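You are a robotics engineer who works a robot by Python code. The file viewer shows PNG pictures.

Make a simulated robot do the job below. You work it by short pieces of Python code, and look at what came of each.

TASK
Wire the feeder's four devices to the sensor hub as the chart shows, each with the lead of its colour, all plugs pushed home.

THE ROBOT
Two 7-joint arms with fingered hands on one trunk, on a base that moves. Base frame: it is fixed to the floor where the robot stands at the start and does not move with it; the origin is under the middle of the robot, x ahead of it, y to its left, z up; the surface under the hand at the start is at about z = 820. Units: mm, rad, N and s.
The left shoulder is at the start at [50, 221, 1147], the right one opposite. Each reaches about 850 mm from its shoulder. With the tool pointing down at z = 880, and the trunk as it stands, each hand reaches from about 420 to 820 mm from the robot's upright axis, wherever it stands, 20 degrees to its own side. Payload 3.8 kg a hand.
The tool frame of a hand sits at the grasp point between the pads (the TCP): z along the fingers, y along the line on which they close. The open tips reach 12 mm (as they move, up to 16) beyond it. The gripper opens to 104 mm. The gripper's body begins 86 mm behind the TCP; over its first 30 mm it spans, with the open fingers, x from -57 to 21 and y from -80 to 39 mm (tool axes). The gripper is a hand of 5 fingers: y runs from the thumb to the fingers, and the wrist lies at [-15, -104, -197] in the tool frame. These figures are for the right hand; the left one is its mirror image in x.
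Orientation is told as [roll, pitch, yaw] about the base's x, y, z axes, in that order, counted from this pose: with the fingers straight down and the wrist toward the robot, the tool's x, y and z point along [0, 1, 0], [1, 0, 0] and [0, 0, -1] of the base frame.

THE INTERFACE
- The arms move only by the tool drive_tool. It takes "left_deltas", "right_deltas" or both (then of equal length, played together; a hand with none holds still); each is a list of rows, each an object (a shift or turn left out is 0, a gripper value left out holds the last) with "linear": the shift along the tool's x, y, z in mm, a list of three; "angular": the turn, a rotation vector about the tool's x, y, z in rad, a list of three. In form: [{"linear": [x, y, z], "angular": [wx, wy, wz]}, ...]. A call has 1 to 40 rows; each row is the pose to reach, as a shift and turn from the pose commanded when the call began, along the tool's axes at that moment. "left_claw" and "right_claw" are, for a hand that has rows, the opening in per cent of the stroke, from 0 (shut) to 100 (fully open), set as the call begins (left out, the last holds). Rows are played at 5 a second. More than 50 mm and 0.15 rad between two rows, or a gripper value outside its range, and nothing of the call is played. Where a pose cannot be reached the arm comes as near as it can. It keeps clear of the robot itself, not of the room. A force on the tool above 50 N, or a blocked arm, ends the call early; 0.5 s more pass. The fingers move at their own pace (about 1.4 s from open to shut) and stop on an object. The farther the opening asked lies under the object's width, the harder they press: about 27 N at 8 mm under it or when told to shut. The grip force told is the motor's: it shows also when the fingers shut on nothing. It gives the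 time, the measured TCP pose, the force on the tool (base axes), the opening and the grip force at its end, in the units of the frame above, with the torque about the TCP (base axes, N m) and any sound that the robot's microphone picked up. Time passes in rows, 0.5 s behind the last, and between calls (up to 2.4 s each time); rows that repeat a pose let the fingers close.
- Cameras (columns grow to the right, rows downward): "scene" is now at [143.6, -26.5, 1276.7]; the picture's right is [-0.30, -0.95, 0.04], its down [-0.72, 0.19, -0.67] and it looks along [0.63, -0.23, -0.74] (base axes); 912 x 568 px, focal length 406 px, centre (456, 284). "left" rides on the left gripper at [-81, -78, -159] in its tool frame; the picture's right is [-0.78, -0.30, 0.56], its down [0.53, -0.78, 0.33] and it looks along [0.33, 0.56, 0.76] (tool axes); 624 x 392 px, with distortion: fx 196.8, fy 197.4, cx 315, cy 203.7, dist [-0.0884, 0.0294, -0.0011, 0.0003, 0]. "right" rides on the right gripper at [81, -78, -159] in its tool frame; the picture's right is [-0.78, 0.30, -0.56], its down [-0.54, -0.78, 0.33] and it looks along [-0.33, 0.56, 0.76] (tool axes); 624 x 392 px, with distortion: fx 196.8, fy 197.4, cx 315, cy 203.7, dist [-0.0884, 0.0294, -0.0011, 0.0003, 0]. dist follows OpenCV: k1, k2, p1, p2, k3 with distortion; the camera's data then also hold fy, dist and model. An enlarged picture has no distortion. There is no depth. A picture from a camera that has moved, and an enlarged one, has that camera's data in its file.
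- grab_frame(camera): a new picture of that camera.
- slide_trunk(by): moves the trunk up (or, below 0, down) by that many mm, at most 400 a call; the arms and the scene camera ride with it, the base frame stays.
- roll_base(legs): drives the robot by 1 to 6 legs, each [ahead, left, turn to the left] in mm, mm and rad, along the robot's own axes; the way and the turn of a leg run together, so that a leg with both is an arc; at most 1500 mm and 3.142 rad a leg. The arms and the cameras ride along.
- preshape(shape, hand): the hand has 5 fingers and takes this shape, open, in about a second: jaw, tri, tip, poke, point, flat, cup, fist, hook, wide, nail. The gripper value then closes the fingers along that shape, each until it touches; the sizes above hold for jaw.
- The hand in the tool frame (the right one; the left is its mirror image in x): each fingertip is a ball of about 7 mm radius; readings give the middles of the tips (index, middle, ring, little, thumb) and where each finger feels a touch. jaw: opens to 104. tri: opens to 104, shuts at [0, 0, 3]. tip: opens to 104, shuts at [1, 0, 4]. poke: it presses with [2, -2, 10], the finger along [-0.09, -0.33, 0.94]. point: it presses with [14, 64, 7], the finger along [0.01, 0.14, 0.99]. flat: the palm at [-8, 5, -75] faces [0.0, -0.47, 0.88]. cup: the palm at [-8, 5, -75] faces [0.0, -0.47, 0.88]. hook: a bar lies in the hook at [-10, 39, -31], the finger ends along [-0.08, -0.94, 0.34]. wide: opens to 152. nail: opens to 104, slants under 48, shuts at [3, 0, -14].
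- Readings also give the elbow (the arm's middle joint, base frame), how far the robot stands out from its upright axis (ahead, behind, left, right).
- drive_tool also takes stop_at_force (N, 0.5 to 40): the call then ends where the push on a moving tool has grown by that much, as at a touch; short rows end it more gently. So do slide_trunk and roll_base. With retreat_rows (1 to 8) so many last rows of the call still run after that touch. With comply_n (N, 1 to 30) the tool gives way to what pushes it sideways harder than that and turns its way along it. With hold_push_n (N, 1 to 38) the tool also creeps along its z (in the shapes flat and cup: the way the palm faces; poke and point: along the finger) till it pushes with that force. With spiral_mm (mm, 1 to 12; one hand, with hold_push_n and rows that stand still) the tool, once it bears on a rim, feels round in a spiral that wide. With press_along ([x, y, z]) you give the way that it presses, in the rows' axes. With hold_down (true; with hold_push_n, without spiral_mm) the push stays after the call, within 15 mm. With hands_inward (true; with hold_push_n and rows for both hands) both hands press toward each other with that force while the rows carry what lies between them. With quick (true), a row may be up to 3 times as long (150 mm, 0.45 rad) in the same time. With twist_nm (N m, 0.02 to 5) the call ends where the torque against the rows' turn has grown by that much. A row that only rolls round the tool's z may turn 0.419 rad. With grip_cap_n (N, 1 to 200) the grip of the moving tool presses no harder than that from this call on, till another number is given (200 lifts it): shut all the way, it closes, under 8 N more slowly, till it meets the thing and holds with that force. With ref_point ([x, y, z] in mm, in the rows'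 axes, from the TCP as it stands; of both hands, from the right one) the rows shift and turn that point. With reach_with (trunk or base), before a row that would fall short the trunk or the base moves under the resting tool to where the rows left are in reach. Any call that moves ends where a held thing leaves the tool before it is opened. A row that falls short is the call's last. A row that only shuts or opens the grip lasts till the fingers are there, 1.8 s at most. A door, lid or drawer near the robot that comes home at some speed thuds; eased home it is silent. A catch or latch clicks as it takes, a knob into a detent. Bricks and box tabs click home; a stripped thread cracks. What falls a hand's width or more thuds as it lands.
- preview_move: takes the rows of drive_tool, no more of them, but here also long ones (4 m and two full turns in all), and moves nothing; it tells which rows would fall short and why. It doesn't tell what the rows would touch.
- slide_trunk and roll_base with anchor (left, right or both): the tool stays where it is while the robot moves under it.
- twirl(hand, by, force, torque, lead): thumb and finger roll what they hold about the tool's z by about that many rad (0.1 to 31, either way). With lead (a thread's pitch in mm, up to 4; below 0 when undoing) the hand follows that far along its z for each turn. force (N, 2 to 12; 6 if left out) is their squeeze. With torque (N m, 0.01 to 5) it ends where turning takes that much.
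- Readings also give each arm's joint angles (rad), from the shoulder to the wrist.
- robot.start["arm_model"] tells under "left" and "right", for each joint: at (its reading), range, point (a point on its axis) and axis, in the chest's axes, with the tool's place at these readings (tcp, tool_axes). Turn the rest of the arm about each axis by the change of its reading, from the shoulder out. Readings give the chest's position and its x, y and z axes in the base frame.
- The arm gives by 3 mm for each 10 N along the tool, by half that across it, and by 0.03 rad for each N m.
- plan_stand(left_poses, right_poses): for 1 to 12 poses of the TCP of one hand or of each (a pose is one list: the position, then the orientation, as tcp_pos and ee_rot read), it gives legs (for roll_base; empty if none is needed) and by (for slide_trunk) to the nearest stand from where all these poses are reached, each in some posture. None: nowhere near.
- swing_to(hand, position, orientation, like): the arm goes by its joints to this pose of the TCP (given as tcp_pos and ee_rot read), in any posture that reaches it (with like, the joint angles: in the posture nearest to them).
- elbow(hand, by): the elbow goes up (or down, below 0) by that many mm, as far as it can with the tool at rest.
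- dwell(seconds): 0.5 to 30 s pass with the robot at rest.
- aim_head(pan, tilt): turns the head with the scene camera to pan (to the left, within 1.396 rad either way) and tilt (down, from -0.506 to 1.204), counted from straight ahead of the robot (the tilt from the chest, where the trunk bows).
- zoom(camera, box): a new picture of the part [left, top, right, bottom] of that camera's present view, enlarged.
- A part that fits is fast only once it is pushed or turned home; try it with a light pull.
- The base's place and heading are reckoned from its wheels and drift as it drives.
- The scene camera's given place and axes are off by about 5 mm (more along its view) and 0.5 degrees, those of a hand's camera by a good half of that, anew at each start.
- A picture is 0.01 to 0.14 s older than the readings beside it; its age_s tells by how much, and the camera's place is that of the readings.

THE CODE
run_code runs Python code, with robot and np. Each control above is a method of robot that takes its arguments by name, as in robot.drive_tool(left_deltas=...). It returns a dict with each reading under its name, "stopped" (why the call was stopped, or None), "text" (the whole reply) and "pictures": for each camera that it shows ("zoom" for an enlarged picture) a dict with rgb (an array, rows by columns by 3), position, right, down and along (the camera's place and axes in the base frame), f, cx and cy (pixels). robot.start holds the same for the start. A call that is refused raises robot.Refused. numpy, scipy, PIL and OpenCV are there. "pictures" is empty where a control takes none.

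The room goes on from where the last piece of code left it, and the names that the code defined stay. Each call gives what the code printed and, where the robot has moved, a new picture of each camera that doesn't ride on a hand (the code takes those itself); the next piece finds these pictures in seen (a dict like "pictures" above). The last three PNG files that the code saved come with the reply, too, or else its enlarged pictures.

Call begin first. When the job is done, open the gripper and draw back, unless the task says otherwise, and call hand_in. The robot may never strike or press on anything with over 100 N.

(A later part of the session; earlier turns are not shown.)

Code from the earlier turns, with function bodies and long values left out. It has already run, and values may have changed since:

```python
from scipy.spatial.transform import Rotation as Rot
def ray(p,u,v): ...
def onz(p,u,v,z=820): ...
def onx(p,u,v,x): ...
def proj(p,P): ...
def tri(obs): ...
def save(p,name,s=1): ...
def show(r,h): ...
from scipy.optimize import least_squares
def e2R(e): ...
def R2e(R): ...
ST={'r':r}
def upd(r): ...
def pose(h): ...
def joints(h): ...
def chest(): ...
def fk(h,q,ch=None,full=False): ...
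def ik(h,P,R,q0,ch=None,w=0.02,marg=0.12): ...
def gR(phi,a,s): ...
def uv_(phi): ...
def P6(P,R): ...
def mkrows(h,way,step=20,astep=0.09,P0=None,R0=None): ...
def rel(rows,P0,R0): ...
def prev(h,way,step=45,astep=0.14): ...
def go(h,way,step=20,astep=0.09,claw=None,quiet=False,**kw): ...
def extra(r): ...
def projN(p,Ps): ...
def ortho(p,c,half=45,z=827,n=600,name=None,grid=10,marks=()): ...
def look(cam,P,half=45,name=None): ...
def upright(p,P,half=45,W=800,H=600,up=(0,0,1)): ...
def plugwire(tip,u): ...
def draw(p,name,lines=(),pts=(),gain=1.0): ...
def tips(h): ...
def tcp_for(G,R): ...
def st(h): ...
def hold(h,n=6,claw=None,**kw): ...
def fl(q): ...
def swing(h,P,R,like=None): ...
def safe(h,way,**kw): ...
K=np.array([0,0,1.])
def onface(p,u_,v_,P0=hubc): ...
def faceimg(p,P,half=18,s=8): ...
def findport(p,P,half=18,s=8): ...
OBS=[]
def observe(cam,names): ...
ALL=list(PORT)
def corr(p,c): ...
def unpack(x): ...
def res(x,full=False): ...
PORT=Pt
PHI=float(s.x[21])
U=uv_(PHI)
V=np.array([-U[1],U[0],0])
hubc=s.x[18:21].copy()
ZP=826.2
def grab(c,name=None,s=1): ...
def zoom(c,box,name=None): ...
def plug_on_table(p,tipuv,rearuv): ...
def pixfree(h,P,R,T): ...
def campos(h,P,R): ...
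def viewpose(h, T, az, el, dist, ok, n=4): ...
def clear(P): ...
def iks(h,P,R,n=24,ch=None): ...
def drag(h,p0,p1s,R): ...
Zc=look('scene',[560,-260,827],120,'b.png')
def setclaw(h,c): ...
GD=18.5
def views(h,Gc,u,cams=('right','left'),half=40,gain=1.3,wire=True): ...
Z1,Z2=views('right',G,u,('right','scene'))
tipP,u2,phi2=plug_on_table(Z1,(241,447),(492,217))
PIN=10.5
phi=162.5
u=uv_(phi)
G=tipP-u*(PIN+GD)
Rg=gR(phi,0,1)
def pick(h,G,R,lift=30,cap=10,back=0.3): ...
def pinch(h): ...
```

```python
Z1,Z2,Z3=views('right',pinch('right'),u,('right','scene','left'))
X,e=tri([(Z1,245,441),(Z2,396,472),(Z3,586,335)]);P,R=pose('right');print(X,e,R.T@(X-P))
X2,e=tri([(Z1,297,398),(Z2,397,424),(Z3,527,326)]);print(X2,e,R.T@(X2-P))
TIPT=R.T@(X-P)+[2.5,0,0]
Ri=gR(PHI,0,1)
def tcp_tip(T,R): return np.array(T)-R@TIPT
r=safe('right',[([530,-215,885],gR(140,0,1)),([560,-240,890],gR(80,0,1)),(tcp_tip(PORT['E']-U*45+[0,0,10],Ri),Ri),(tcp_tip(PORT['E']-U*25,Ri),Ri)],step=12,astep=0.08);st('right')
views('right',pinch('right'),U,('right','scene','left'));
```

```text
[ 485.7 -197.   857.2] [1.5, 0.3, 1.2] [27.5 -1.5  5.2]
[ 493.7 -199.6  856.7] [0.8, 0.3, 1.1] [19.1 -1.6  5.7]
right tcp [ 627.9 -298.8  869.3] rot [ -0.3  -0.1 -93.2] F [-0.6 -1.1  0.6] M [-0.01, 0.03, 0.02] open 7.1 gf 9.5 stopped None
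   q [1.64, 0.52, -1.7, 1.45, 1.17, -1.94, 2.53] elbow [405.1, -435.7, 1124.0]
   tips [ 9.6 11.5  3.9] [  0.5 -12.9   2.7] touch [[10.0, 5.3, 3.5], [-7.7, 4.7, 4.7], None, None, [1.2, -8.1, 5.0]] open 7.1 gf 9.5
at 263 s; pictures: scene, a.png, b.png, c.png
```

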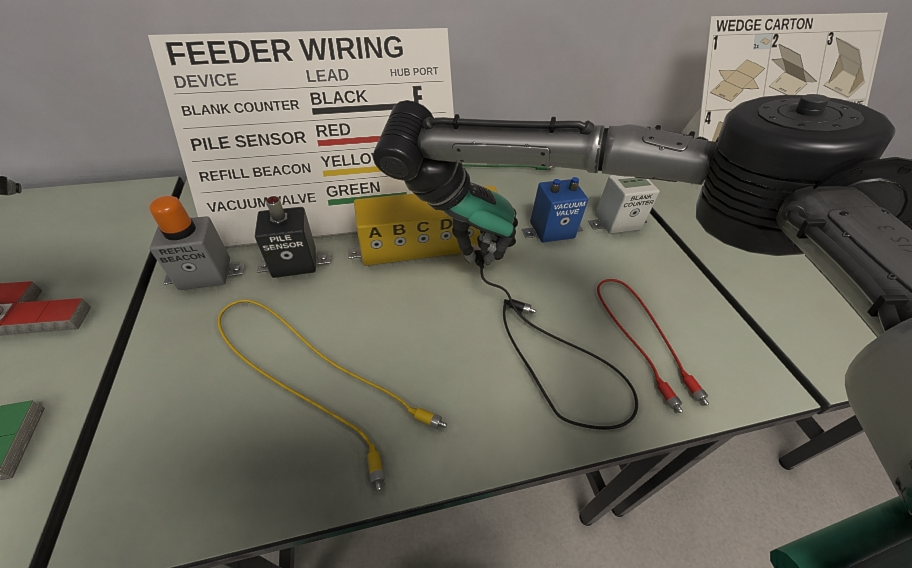

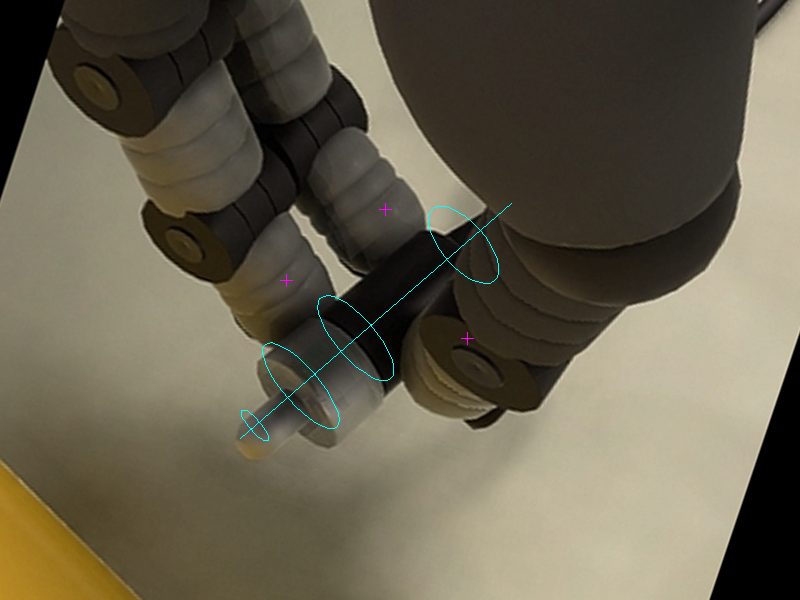

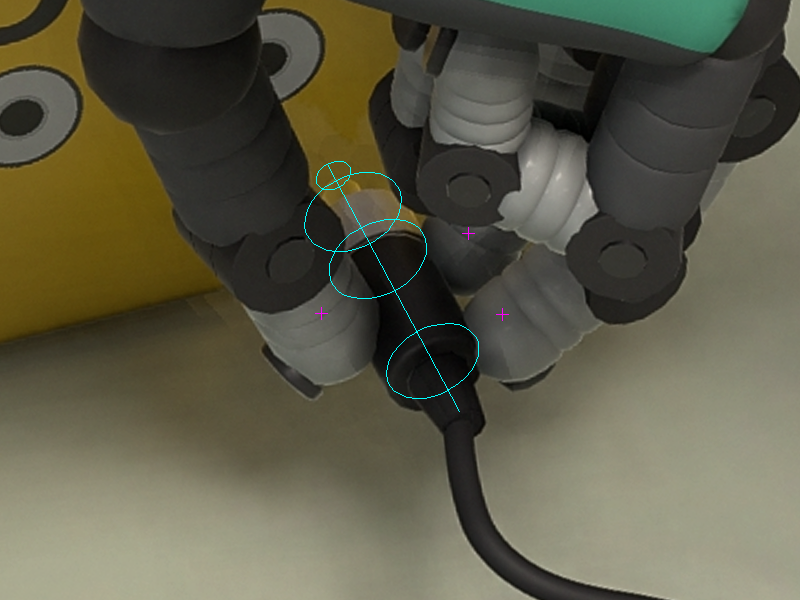

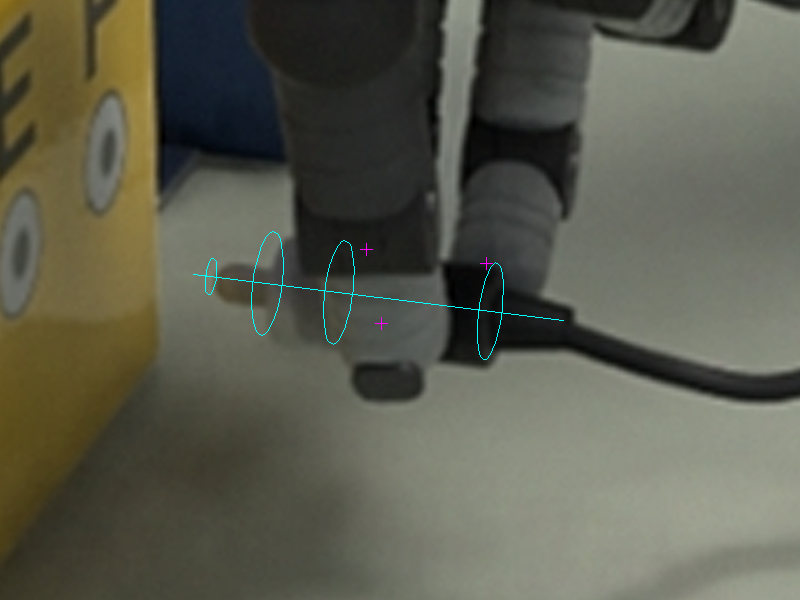

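```python
def shiftcam(p,k):
    X,c,_=findport(p,PORT[k],half=15)
    o,d=ray(p,*projN(p,X));e=PORT[k]-o;e=e-d*(e@d)
    return e,c
def relview(cam,k,refs=None,half=30,ctr=None):
    ctr=PORT[k]-U*15 if ctr is None else ctr
    best=(np.zeros(3),0,None)
    for kk in (refs or [k]):
        e,c=shiftcam(look(cam,PORT[kk],25),kk)
        if c>0.85: best=(e,c,kk);break
    p=look(cam,ctr,half*1.3);p['position']=p['position']+best[0]
    print(cam,'ref',best[2],round(best[1],2),'shift',best[0])
    return upright(p,ctr,half)
def ring(k,r_=3.2):
    t=np.linspace(0,2*np.pi,33);return PORT[k]+r_*(np.cos(t)[:,None]*V+np.sin(t)[:,None]*K)
def check(h,k,cams,refs=None,gap=None,gain=1.4):
    P,R=pose(h);tip=P+R@TIPT;g=(PORT[k]-tip)@U if gap is None else gap
    print('model tip rel port (u,v,z)',np.array([(tip-PORT[k])@U,(tip-PORT[k])@V,(tip-PORT[k])[2]]))
    out=[]
    for c,nm in zip(cams,'abc'):
        Z=relview(c,k,refs);out.append(Z)
        draw(Z,nm+'.png',plugwire(PORT[k]-U*g,U)+[ring(k)],(),gain)
    return out
def relp(X,k): d=X-PORT[k];return np.array([d@U,d@V,d[2]])
r=go('right',[(tcp_tip(PORT['E']-U*8,Ri),Ri)],step=4,stop_at_force=3)
Zs=check('right','E',('scene','left'),['E','D'])
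```

```text
right tcp [ 644.7 -298.7  869.3] rot [  0.1  -0.1 -93.7] F [ 0.3  0.  -0.1] M [0.02, 0.02, 0.01] open 7.1 gf 9.9 stopped None
model tip rel port (u,v,z) [-8.1 -0.   0.2]
scene ref D 0.96 shift [-0.1  0.2 -0.1]
left ref D 0.88 shift [ 0.2  0.5 -0.8]
at 265 s; pictures: scene, a.png, b.png
```

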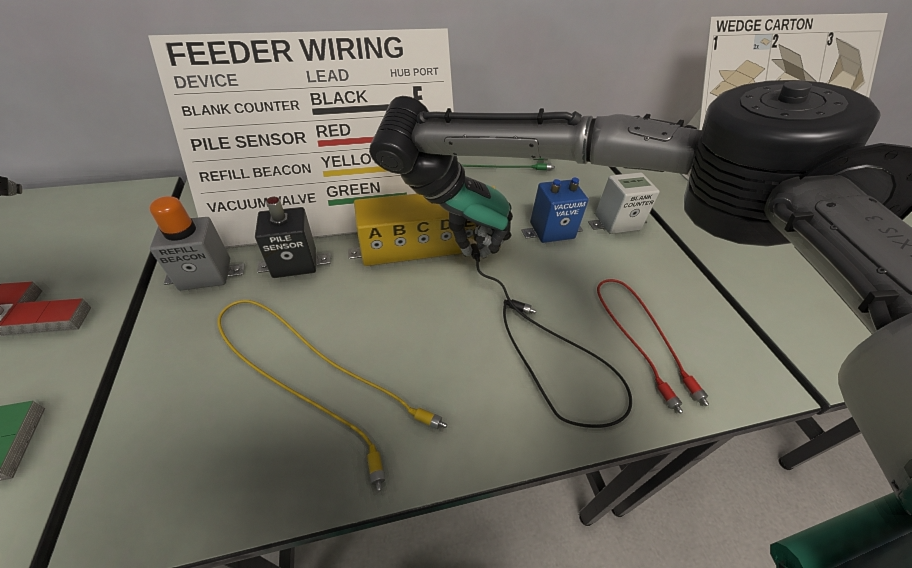

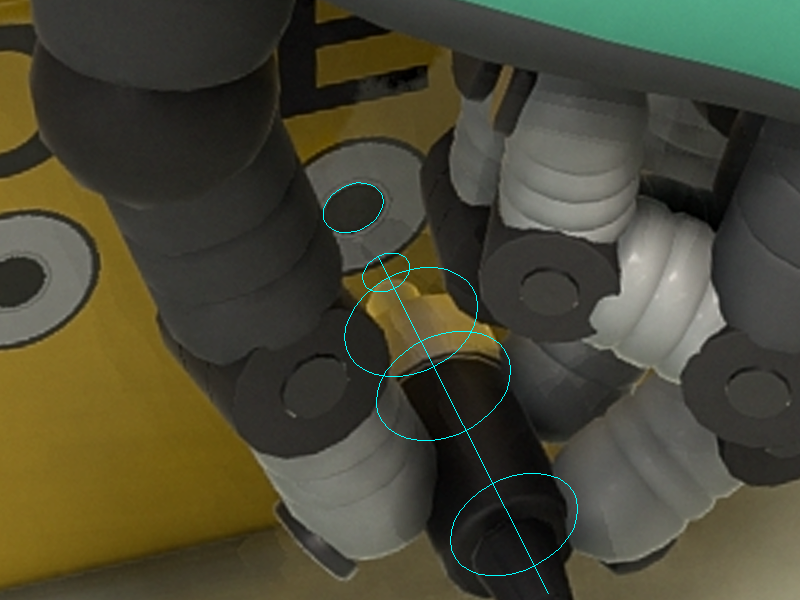

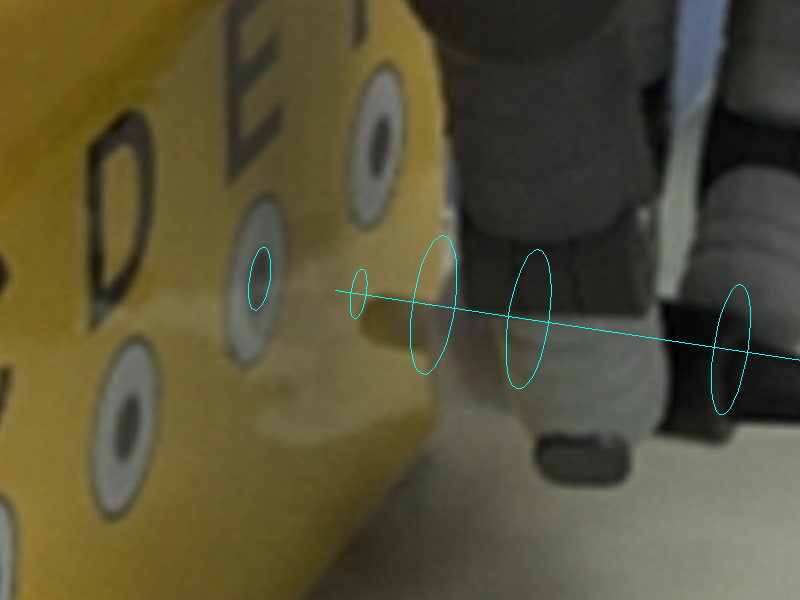

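```python
X,e=tri([(Zs[0],391,298),(Zs[1],385,319)]);d=relp(X,'E');print(d,e)
X2,e=tri([(Zs[0],510,548),(Zs[1],745,375)]);print(relp(X2,'E'),e)
P,R=pose('right');TIPT=R.T@(X+2.5*U-P);print(TIPT)
r=go('right',[(tcp_tip(PORT['E']-U*4,Ri),Ri)],step=2,stop_at_force=3)
Zs=check('right','E',('scene','left'),['E','D'])
```

```text
[-13.2   0.3  -1.8] [0.5, 0.5]
[-51.2   0.9  -1.8] [0.3, 0.3]
[27.4 -1.8  7.2]
right tcp [ 650.1 -299.7  869.9] rot [  0.1  -0.1 -93. ] F [ 0.6 -0.9 -0.9] M [0.04, 0.03, 0.01] open 7.1 gf 10.0 stopped None
model tip rel port (u,v,z) [-5.3 -0.  -1.2]
scene ref D 0.96 shift [-0.   0.1 -0.1]
left ref D 0.87 shift [ 0.3  0.5 -0.7]
at 266 s; pictures: scene, a.png, b.png
```

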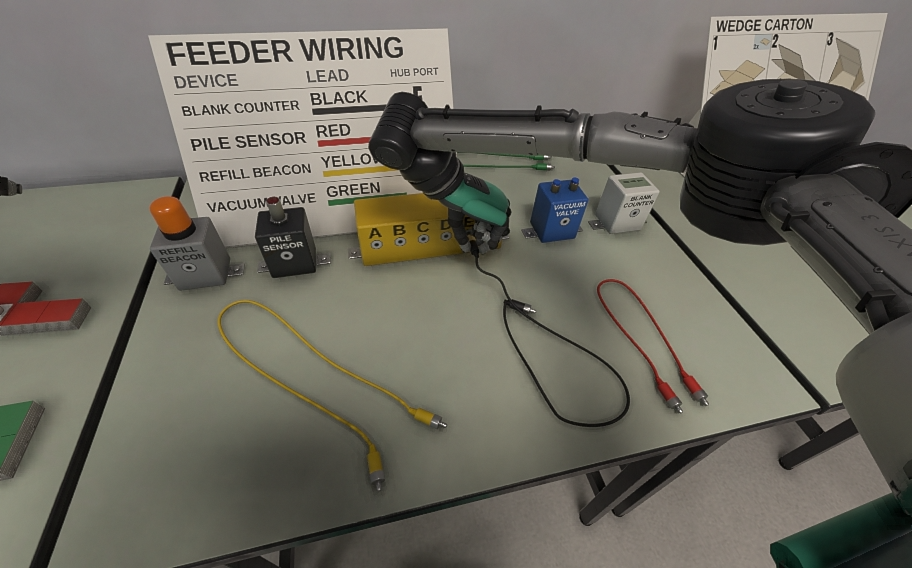

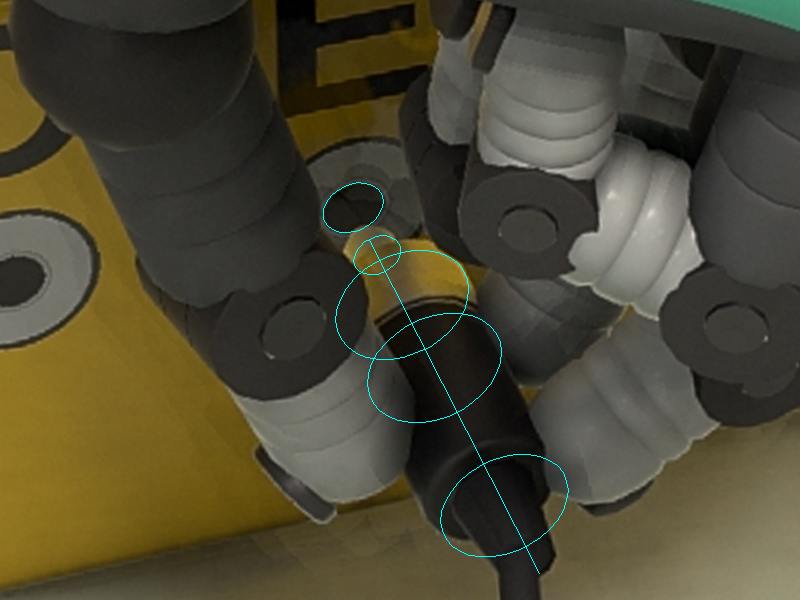

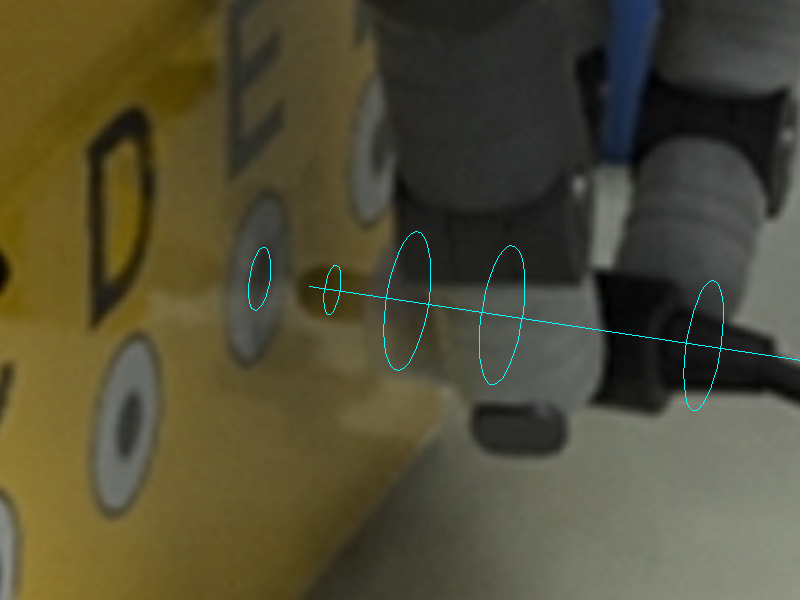

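```python
X,e=tri([(Zs[0],369,250),(Zs[1],321,290)]);d=relp(X,'E');print(d,e)
def nudge(h,dw,step=2,pre=None,rest=0,**kw):
    P,R=pose(h);dw=np.array(dw,float);way=[(P+dw,R)]
    if pre is not None: way=[(P+pre,R),(P+pre,R),(P+pre+dw,R)]
    rows=mkrows(h,way,step);rows+= [rows[-1]]*rest
    r=upd(robot.drive_tool(**{h+'_deltas':rel(rows,P,R)},**kw))
    m=pose(h)[0]-P;F=np.array(r.get(h+'_mean force',r[h+'_wrist_force']))
    print('moved uvz',np.array([m@U,m@V,m[2]]),'F uvz',np.array([F@U,F@V,F[2]]),'stopped',r['stopped']);st(h)
    for k in r:
        if 'sound' in k or 'hear' in k: print('   SOUND',k,r[k])
    extra(r);return r
r=nudge('right',U*15,step=1,pre=-V*d[1]-K*d[2],stop_at_force=8)
Zs=check('right','E',('scene','left'),['D'],gap=-10.5)
```

```text
[-6.8  0.6  0.1] [0.0, 0.0]
moved uvz [11.2 -1.1 -0.6] F uvz [-2.9  0.4 -0.1] stopped stopped in row 18 (right hand): the force on the tool changed by as much as was asked; the commanded pose now lies on the row's line, as far along as the tool got
   tips [ 7.8 10.1  2.8] [  0.5 -12.7   2.8] touch [[9.1, 5.6, 3.7], [-7.9, 5.3, 4.7], None, None, [-0.4, -8.1, 4.6]] open 7.9 gf 10.1
   > right_touch: [[9.1, 5.6, 3.7], [-7.9, 5.3, 4.7], -, -, [-0.4, -8.1, 4.6]]
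   > stopped in row 18 (right hand): the force on the tool changed by as much as was asked; the commanded pose now lies on the row's line, as far along as the tool got
model tip rel port (u,v,z) [ 5.9 -1.2 -1.9]
scene ref D 0.94 shift [-0.1  0.3 -0.1]
left ref D 0.85 shift [ 0.4  0.6 -0.8]
at 270 s; pictures: scene, a.png, b.png
```

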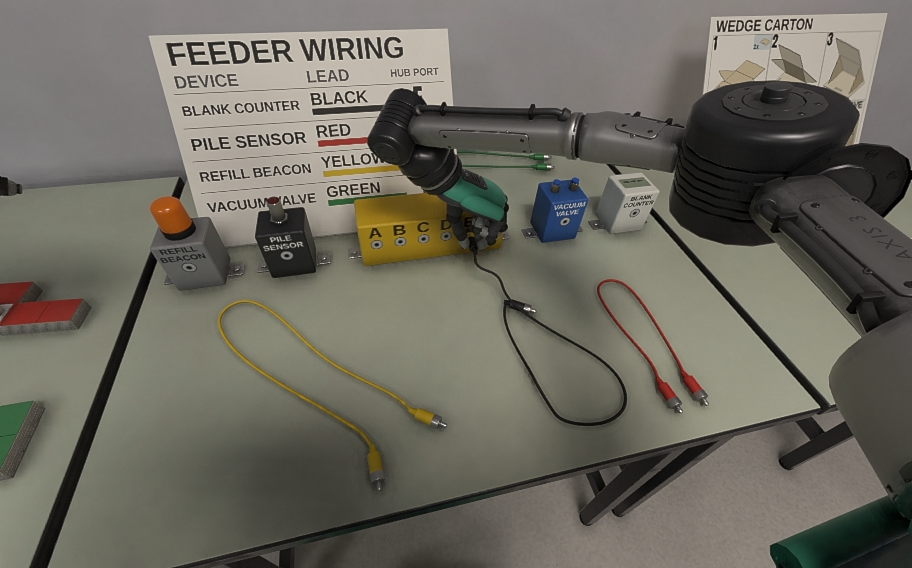

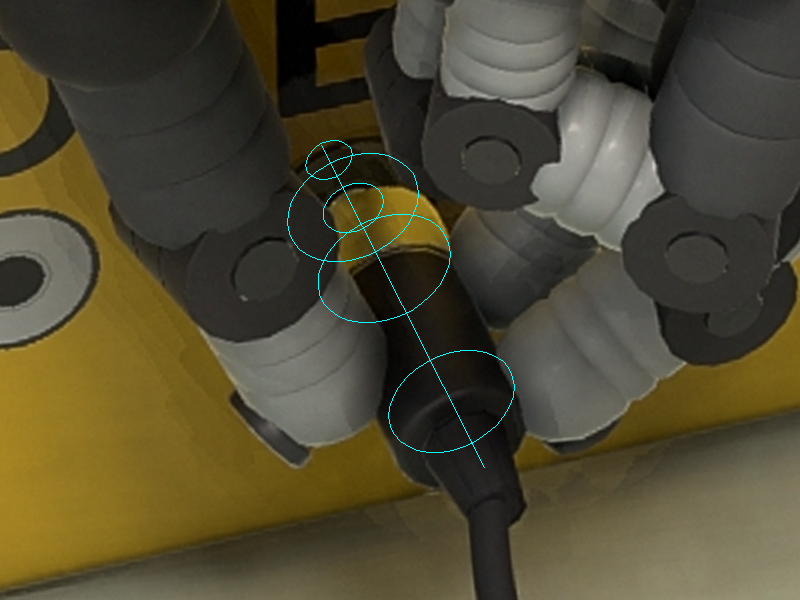

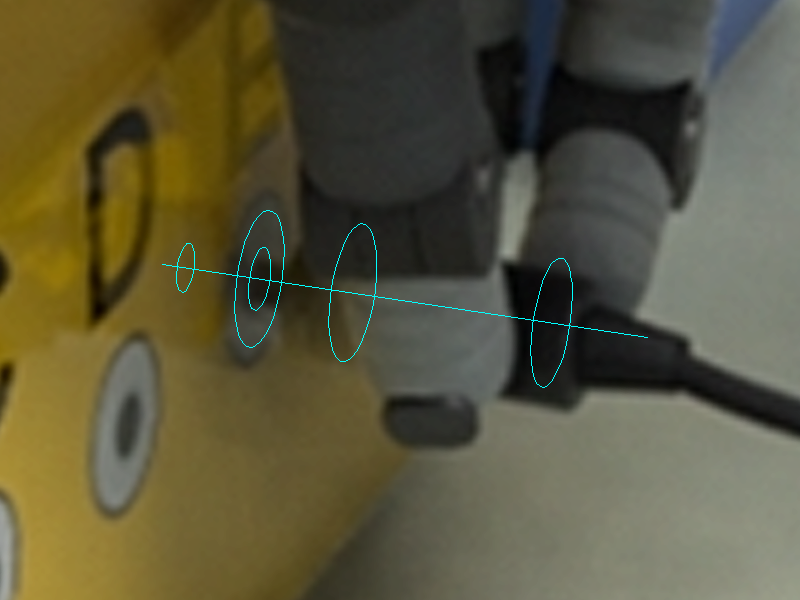

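```python
r=nudge('right',U*8+K*0.5,step=0.7,stop_at_force=14,grip_cap_n=16,rest=2)
print(r['right_fingertips'])
Zs=check('right','E',('scene','left'),['D'],gap=-10.5)
```

```text
moved uvz [5.2 1.4 2.4] F uvz [-11.3  -0.6   1. ] stopped None
   tips [ 8.5 10.   4.9] [ -1.3 -13.1   3.4] touch [[8.4, 6.0, 3.9], [-10.0, 5.0, 3.2], None, None, [-1.2, -8.0, 5.1]] open 7.0 gf 16.0
   > right_touch: [[8.4, 6.0, 3.9], [-10.0, 5.0, 3.2], -, -, [-1.2, -8.0, 5.1]]
[[8.5, 10.0, 4.9], [-10.2, 10.6, 3.4], [-25.7, -4.0, -65.5], [-36.7, -5.2, -72.2], [-1.3, -13.1, 3.4]]
model tip rel port (u,v,z) [11.1  0.1  0.4]
scene ref D 0.94 shift [-0.   0.1 -0.1]
left ref None 0 shift [0. 0. 0.]
at 273 s; pictures: scene, a.png, b.png
```

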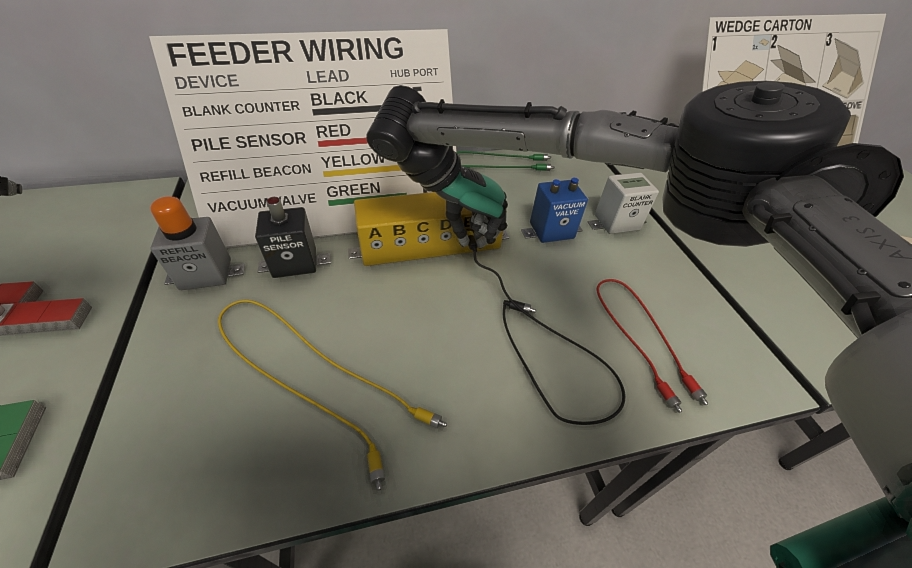

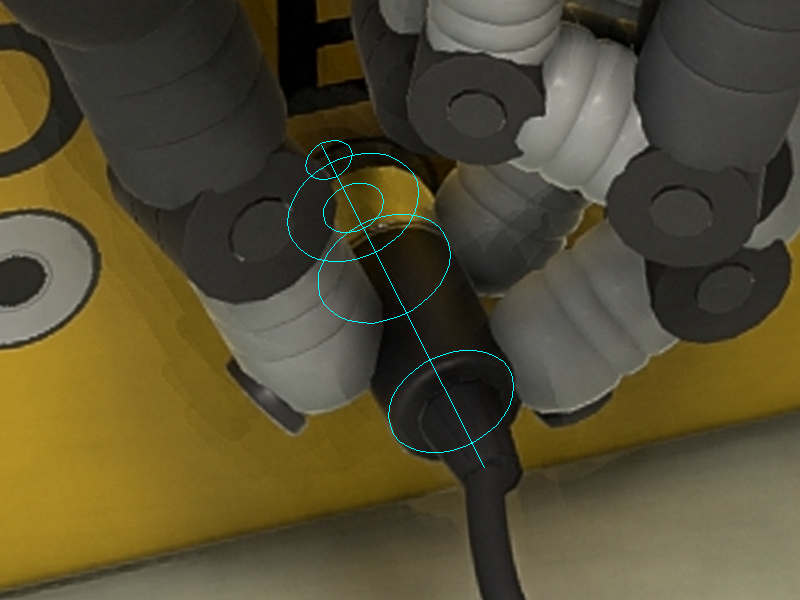

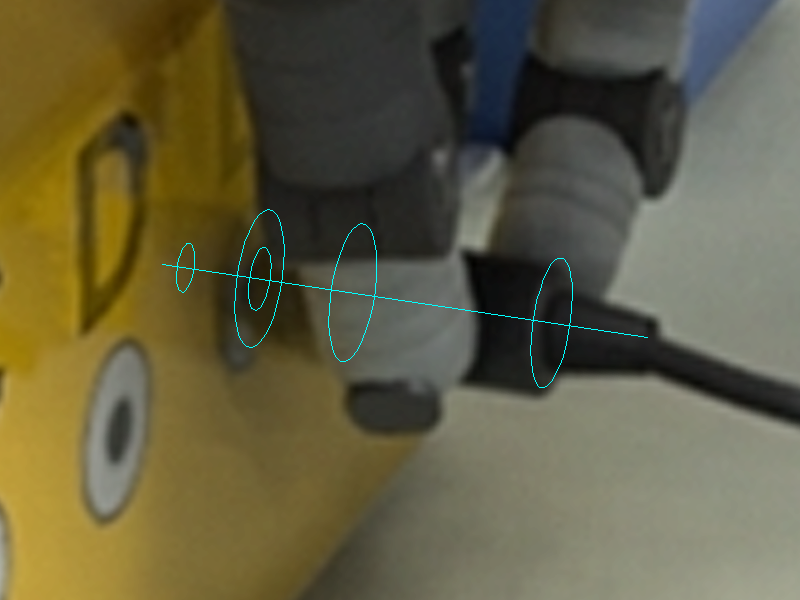

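```python
r=nudge('right',U*4,step=0.5,stop_at_force=10,grip_cap_n=20,rest=2)
print(r['right_fingertips'])
Zs=check('right','E',('scene','left'),['D','C'],gap=-10.5)
```

```text
moved uvz [ 0.3  0.4 -1.3] F uvz [-17.9  -0.1   1.3] stopped None
   tips [ 8.3 10.   3.7] [ -2.  -12.6   3.2] touch [[7.4, 5.5, 3.8], [-6.9, 5.2, 4.6], None, None, [-1.2, -8.2, 3.9]] open 6.1 gf 19.8
   SOUND heard snap
   > right_touch: [[7.4, 5.5, 3.8], [-6.9, 5.2, 4.6], -, -, [-1.2, -8.2, 3.9]]
   > heard: snap
[[8.3, 10.0, 3.7], [-7.6, 8.6, 4.7], [-25.7, -4.0, -65.5], [-36.7, -5.2, -72.2], [-2.0, -12.6, 3.2]]
model tip rel port (u,v,z) [11.4  0.4 -0.8]
scene ref D 0.94 shift [-0.1  0.1 -0.1]
left ref C 0.88 shift [-2.  -0.9  0.3]
at 275 s; pictures: scene, a.png, b.png
```

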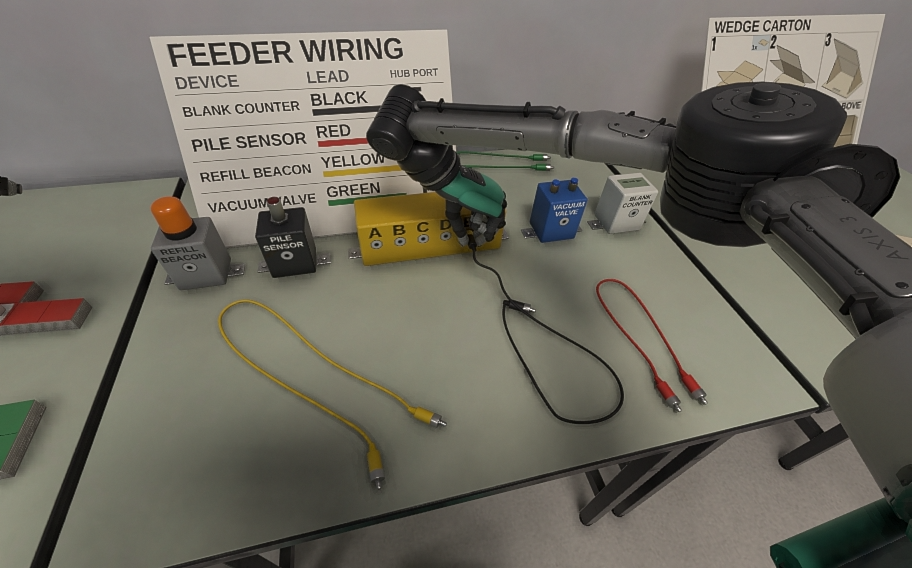

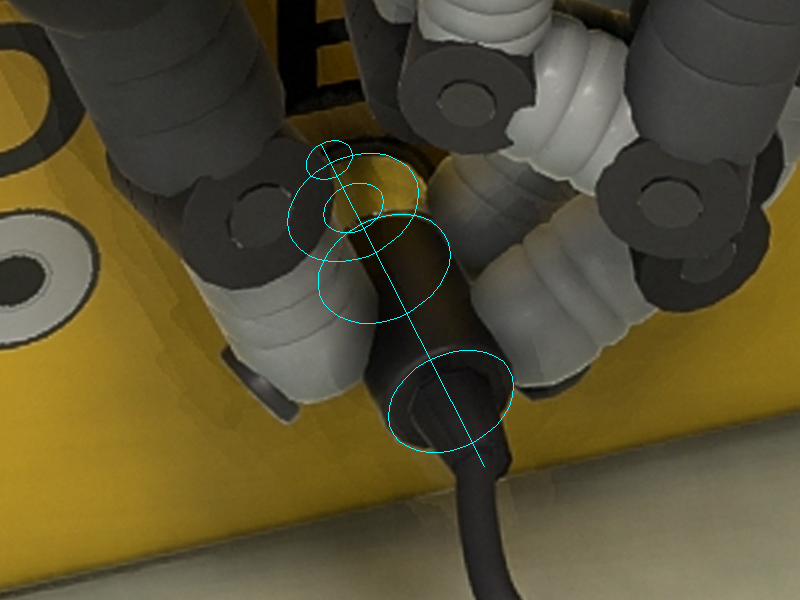

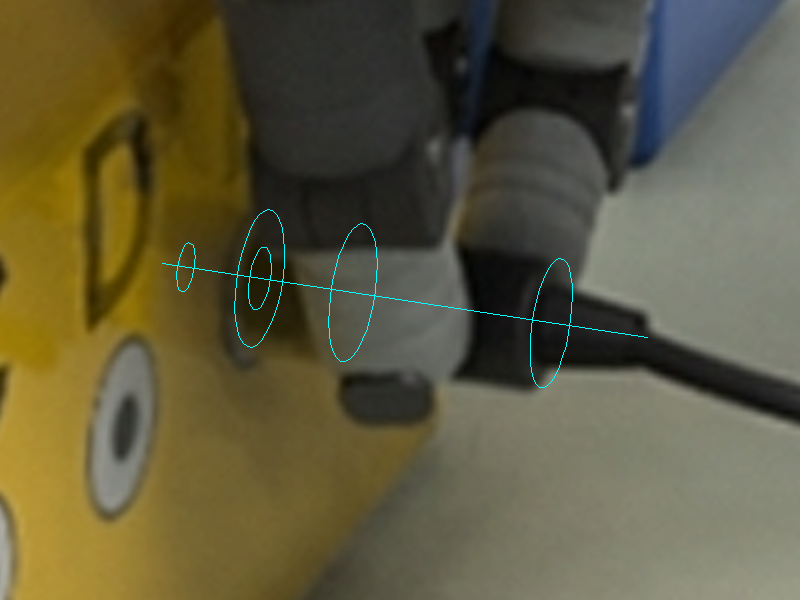

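```python
r=nudge('right',-U*5,step=0.7,rest=3)
r=nudge('right',-U*1.5,step=0.5,rest=3)
```

```text
moved uvz [-0.5 -1.4  0.7] F uvz [-6.9  0.7  0.8] stopped None
   tips [ 8.3 10.   3.7] [ -0.8 -13.1   3.2] touch [[8.3, 5.2, 3.8], [-6.4, 4.6, 4.2], None, None, [-1.1, -8.2, 3.2]] open 6.0 gf 19.6
   > right_touch: [[8.3, 5.2, 3.8], [-6.4, 4.6, 4.2], -, -, [-1.1, -8.2, 3.2]]
moved uvz [-0.2 -0.   0. ] F uvz [-4.6  0.5  0.3] stopped None
   tips [ 8.3 10.   3.7] [ -0.8 -13.1   3.2] touch [[8.8, 5.4, 4.0], [-7.1, 5.0, 3.7], None, None, [-1.5, -7.9, 4.0]] open 6.0 gf 20.2
   > right_touch: [[8.8, 5.4, 4.0], [-7.1, 5.0, 3.7], -, -, [-1.5, -7.9, 4.0]]
at 279 s; pictures: scene
```

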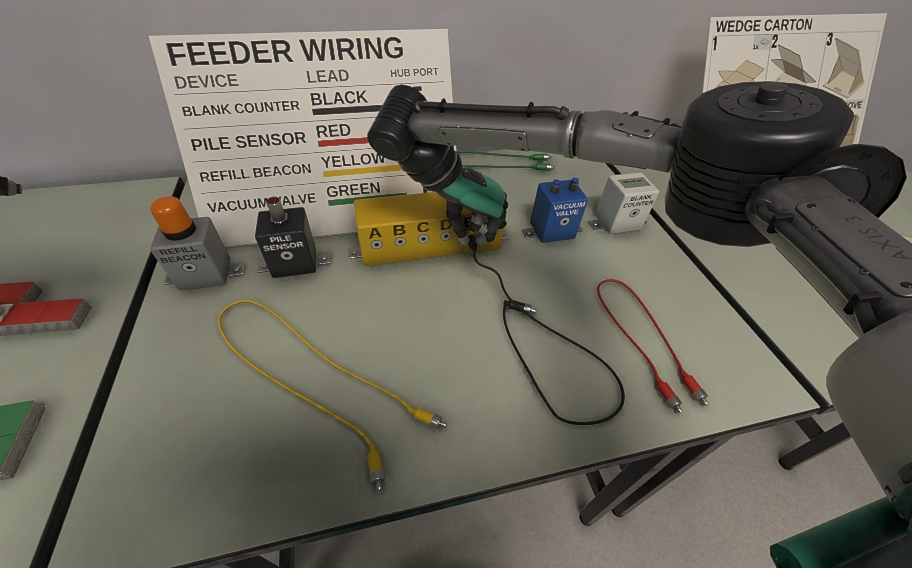

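```python
r=nudge('right',-U*4,step=0.7,rest=3)
r=setclaw('right',24);st('right')
P,R=pose('right')
r=go('right',[(P-U*6+K*4,R),(P-U*15+K*45,R)],step=5,stop_at_force=6);extra(r)
r=safe('right',[([560,-400,1000],gR(20,0,1))],step=20)
for c,nm in zip(('scene','left'),'ab'):
    Z=relview(c,'E',['D','C','F']);draw(Z,nm+'.png',(),(),1.4)
```

```text
moved uvz [-1.3  1.3 -1.1] F uvz [4.6 1.  0.9] stopped None
   tips [ 9.4 10.3  2.6] [  0.5 -13.8   3.1] touch [[9.6, 5.5, 4.0], [-7.3, 4.8, 4.3], None, None, [0.2, -7.6, 4.0]] open 6.1 gf 20.6
   > right_touch: [[9.6, 5.5, 4.0], [-7.3, 4.8, 4.3], -, -, [0.2, -7.6, 4.0]]
   tips [ 8.5 20.6  4.6] [ -0.9 -20.5   3.1] touch None open 23.7 gf 0.1
right tcp [ 647.8 -299.8  914.8] rot [  0.1   0.1 -93.2] F [ 0.2 -0.4  0.6] M [0.07, 0.03, 0.0] open 24.7 gf 0.0 stopped None
right tcp [ 560.9 -401.2  999.9] rot [  0.2   0.  -69.9] F [-0.1 -0.1 -0.1] M [0.03, 0.04, -0.01] open 24.7 gf 0.1 stopped None
   q [2.2, 1.03, -1.98, 2.04, 1.25, -1.83, 2.12] elbow [295.8, -555.5, 1219.3]
scene ref D 0.96 shift [-0.2  0.2 -0.3]
left ref D 0.89 shift [-1.4 -0.8  0.6]
at 289 s; pictures: scene, a.png, b.png
```

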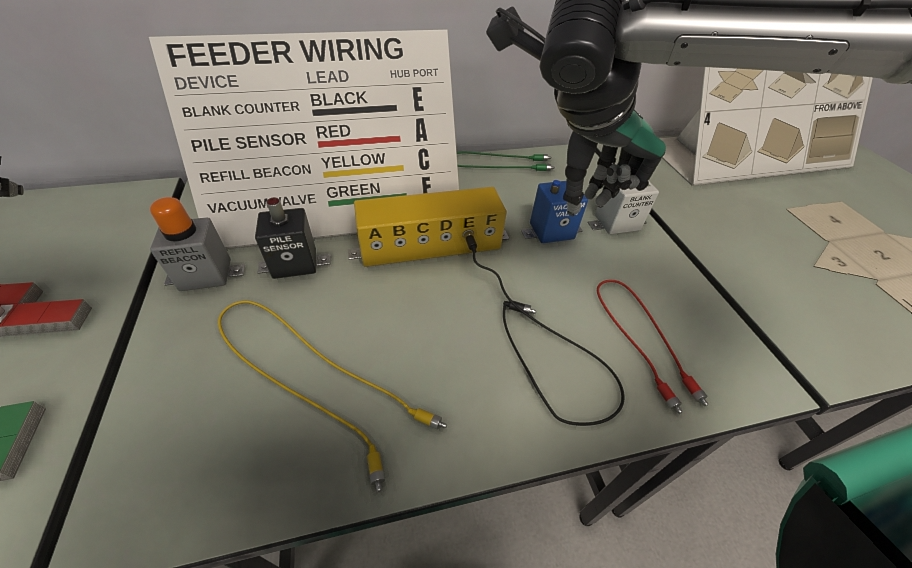

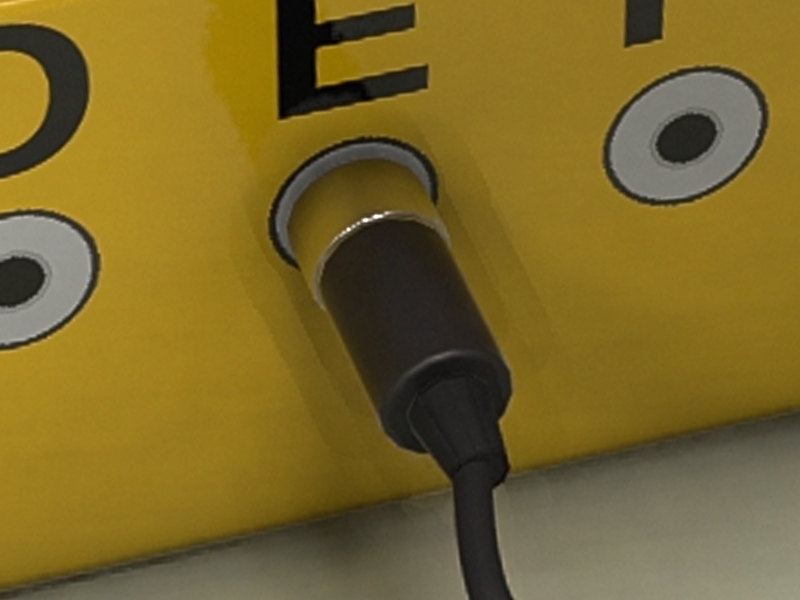

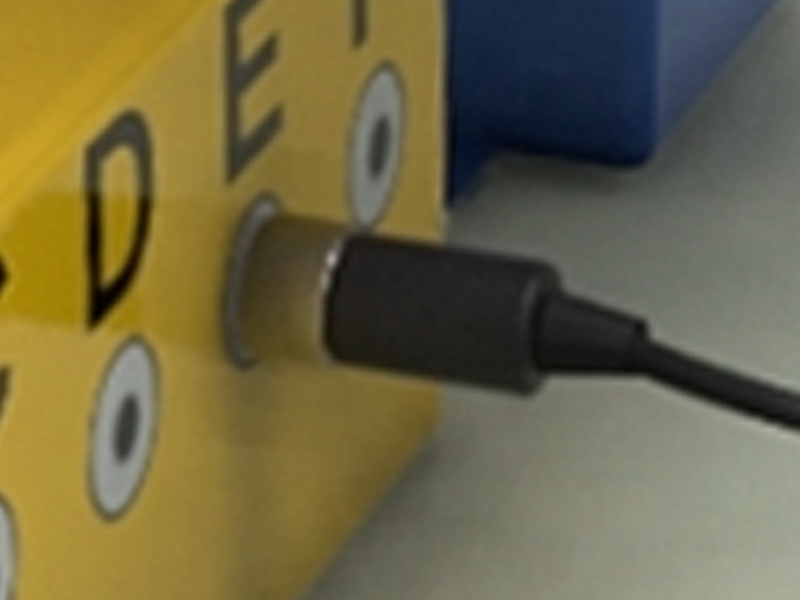

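```python
def chat(x,y,th=0,dz=0):
    cp,cR=chest();b=np.array(ST['r']['robot x, y, heading']);Rz=Rot.from_euler('z',th-b[2]).as_matrix()
    return np.array([x,y,dz])+Rz@(cp-[b[0],b[1],0]),Rz@cR
for stand in [(91,-99,0,0),(150,-230,0,0),(150,-230,0,-60),(150,-300,0,0)]:
    print(stand)
    for k in ['beacon','A','C']:
        o=iks('left',PORT[k]-U*15+K*6,gR(PHI,0,-1),n=10,ch=chat(*stand));print('  ',k,len(o),[(round(m,2),fl(q)) for m,q,el in o[:1]],[(round(m,2),fl(q)) for m,q,el in o if q[5]<0][:1])
print(fl(joints('left')))
```

```text
(91, -99, 0, 0)
   beacon 6 [(np.float64(0.31), [1.78, 0.35, -1.96, 1.14, -1.83, 1.7, -0.83])] [(np.float64(0.29), [1.76, 0.35, -1.92, 1.14, 1.27, -1.72, 2.3])]
   A 0 [] []
   C 0 [] []
(150, -230, 0, 0)
   beacon 7 [(np.float64(0.25), [1.69, 0.85, -1.77, 1.57, -2.09, 1.76, -0.9])] [(np.float64(0.12), [0.75, -0.28, 0.3, 1.57, -1.06, -1.76, 0.98])]
   A 5 [(np.float64(0.24), [1.85, 0.14, -2.02, 1.31, -1.63, 1.77, -0.51])] []
   C 6 [(np.float64(0.27), [1.89, -0.13, -2.13, 1.08, -1.44, 1.72, -0.52])] [(np.float64(0.12), [1.72, -0.06, -1.86, 1.08, 1.41, -1.89, 2.62])]
(150, -230, 0, -60)
   beacon 9 [(np.float64(0.28), [2.01, 0.82, -2.04, 1.6, -1.88, 1.73, -0.9])] [(np.float64(0.12), [0.84, -0.24, 0.25, 1.6, -1.07, -1.89, 0.9])]
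   A 4 [(np.float64(0.12), [1.91, 0.18, -1.91, 1.34, -1.62, 1.89, -0.54])] [(np.float64(0.12), [1.91, 0.18, -1.91, 1.34, 1.52, -1.89, 2.6])]
   C 6 [(np.float64(0.26), [2.05, -0.13, -2.15, 1.12, -1.3, 1.75, -0.56])] [(np.float64(0.12), [1.91, -0.06, -1.94, 1.12, 1.6, -1.89, 2.6])]
(150, -300, 0, 0)
   beacon 8 [(np.float64(0.42), [1.87, 0.94, -2.03, 1.53, 1.13, -1.59, 2.16])] [(np.float64(0.42), [1.87, 0.94, -2.03, 1.53, 1.13, -1.59, 2.16])]
   A 6 [(np.float64(0.31), [2.03, 0.25, -2.26, 1.47, -1.5, 1.58, -0.53])] [(np.float64(0.12), [1.71, 0.4, -1.81, 1.47, 1.25, -1.89, 2.57])]
   C 4 [(np.float64(0.17), [2.1, -0.05, -2.4, 1.32, -1.23, 1.5, -0.53])] [(np.float64(0.12), [1.73, 0.18, -1.84, 1.32, 1.35, -1.89, 2.63])]
[1.23, 1.18, -0.71, 1.68, 2.16, -1.43, -1.83]
at 289 s; pictures: none, as the robot has not moved
```

```python
r=safe('right',[([540,-450,1060],gR(100,0,1)),([540,-450,1080],gR(0,25,-1))],step=25,astep=0.12)
r=upd(robot.roll_base(legs=[[59,-160,0]]));print(r['robot x, y, heading'],r['stopped'],r['stands out'])
r=upd(robot.aim_head(pan=0.0,tilt=0.75));upd(robot.dwell(seconds=0.5))
FREE=[k for k in ALL if k!='E']
def reloc(cams=('scene','left','right')):
    global PORT,PHI,U,V,hubc,OBS
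    OBS=[]
    for c in cams: observe(c,FREE)
    def T(x,P): return hubc+Rot.from_euler('z',x[3]/1000).apply(P-hubc)+x[:3]
    def f(x):
        rs=[]
        for o in OBS:
            o_,d=ray(o['p'],*o['uv']);e=T(x,PORT[o['k']])-o_;rs.append(e-d*(e@d))
        return np.r_[np.ravel(rs),x[2]*3,x[3]/10]
    s=least_squares(f,np.zeros(4),loss='soft_l1');print('shift',s.x,'rms',np.sqrt((f(s.x)**2).sum()/len(OBS)))
    PORT={k:T(s.x,P) for k,P in PORT.items()};hubc=T(s.x,hubc);PHI+=np.degrees(s.x[3]/1000);U=uv_(PHI);V=np.array([-U[1],U[0],0])
reloc()
Zc=look('scene',[420,-110,ZP],70,'a.png')
```

```text
right tcp [ 539.6 -447.7 1081.8] rot [-24.6   0.   89.7] F [ 0.   0.3 -0.8] M [0.0, 0.0, 0.0] open 24.7 gf 0.0 stopped None
   q [2.24, 1.57, -1.77, 1.84, 2.19, -1.34, -1.4] elbow [165.7, -608.0, 1159.8]
[146.2, -257.3, 0.001] None [532.0, 388.0, 556.0, 570.0]
scene [('A', 2.8, -0.6), ('B', 2.8, -0.6), ('C', 2.8, -0.8), ('D', 2.6, -0.8), ('F', 2.4, -1.0), ('pile', 3.1, -0.5), ('beacon', 4.0, -0.5), ('valve', 2.0, -1.1), ('counter', 1.4, -2.2)]
left [('A', 1.0, 0.4), ('B', 1.1, 0.5), ('C', 1.5, 0.6), ('D', 1.6, 0.6), ('pile', 1.1, 0.5), ('beacon', 1.9, -0.1)]
right [('B', 8.0, -2.5), ('C', 8.2, -2.8), ('D', 7.8, -2.8), ('F', 7.8, -3.8), ('pile', 7.7, -1.2), ('valve', 7.1, -4.8), ('counter', 6.6, -7.5)]
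shift [-1.6  2.8  0.8 -3.9] rms 1.0551082763935729
at 298 s; pictures: scene, a.png
```

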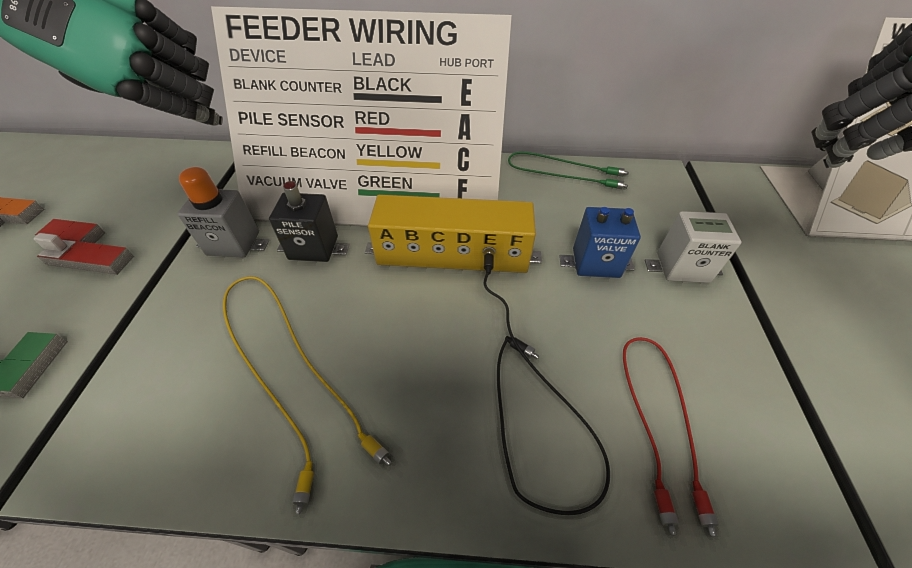

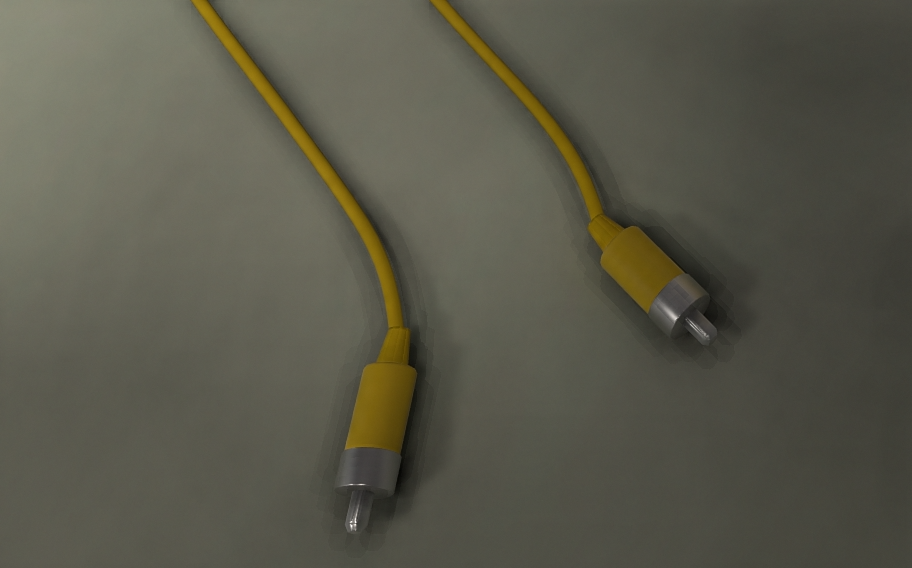

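```python
ZP=827.5
def plugwire(tip,u):
    u=np.array(u,float);u/=np.linalg.norm(u);a=np.cross(u,[0.01,0.02,1]);a/=np.linalg.norm(a);b=np.cross(u,a)
    t=np.linspace(0,2*np.pi,33);L=[]
    for d,r_ in [(2.5,2.5),(PIN,7),(PIN+9,7),(PIN+29.5,6.5)]:
        L.append(tip-u*d+r_*(np.cos(t)[:,None]*a+np.sin(t)[:,None]*b))
    L.append(np.array([tip,tip-u*(PIN+39.5)]));return L
SG=dict(left=-1,right=1)
def Rins(h,rho): return Rot.from_rotvec(U*np.radians(rho)*SG[h]).as_matrix()@gR(PHI,0,SG[h])
tipP,u,phi=plug_on_table(Zc,(707,335),(596,220))
G=tipP-u*(PIN+GD);Rg=gR(phi,0,-1)
r=safe('left',[([520,0,1050],gR(-60,0,1))],step=25,astep=0.12)
upd(robot.preshape(shape='tri',hand='left'));setclaw('left',25)
r=safe('left',[(G+[0,0,120],Rg),(tcp_for(G+[0,0,25],Rg),Rg)])
Z1,Z2=views('left',G,u,('left','scene'))
Ri=Rins('left',15)
print(prev('left',[(G+[0,0,70],Rg),([520,-190,910],gR(-70,0,-1)),(PORT['C']-U*70+K*10,Ri),(PORT['C']-U*15+K*5,Ri)]))
```

```text
tipball [ 406.7 -181.3  827.5] len 46.5 phi -131.2
left tcp [ 520.2   -0.3 1050.7] rot [   0.2   -0.2 -149.9] F [ 0.5 -0.8  0.2] M [-0.01, -0.04, -0.03] open 6.0 gf 0.0 stopped None
   q [1.68, 1.09, -1.26, 1.76, 2.29, -2.02, -1.69] elbow [354.3, 211.6, 1157.8]
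left hand would fall short: row 10, 11, 12, 13, 14, 15, 16, 17 (row 10: joint 4 at its end (1 is at the shoulder); short by 7.0 mm and 0.052 rad; the last pose is in reach with the trunk moved by 100.0 mm; with reach_with the robot looks for a place from which the rows are in reach)
left fingertips at the last pose, as now bent (base frame): [[432.0, -179.0, 851.0], [444.0, -166.0, 851.0], [434.0, -137.0, 911.0], [441.0, -127.0, 917.0], [407.0, -146.0, 853.0]]
Traceback (most recent call last):
  File "code52", line 15, in <module>
    r=safe('left',[(G+[0,0,120],Rg),(tcp_for(G+[0,0,25],Rg),Rg)])
  File "code19", line 8, in safe
    if not t.startswith('every row'): print(t);raise SystemExit('not in reach')
                                               ^^^^^^^^^^^^^^^^^^^^^^^^^^^^^^^^
SystemExit: not in reach
at 303 s; pictures: scene
```

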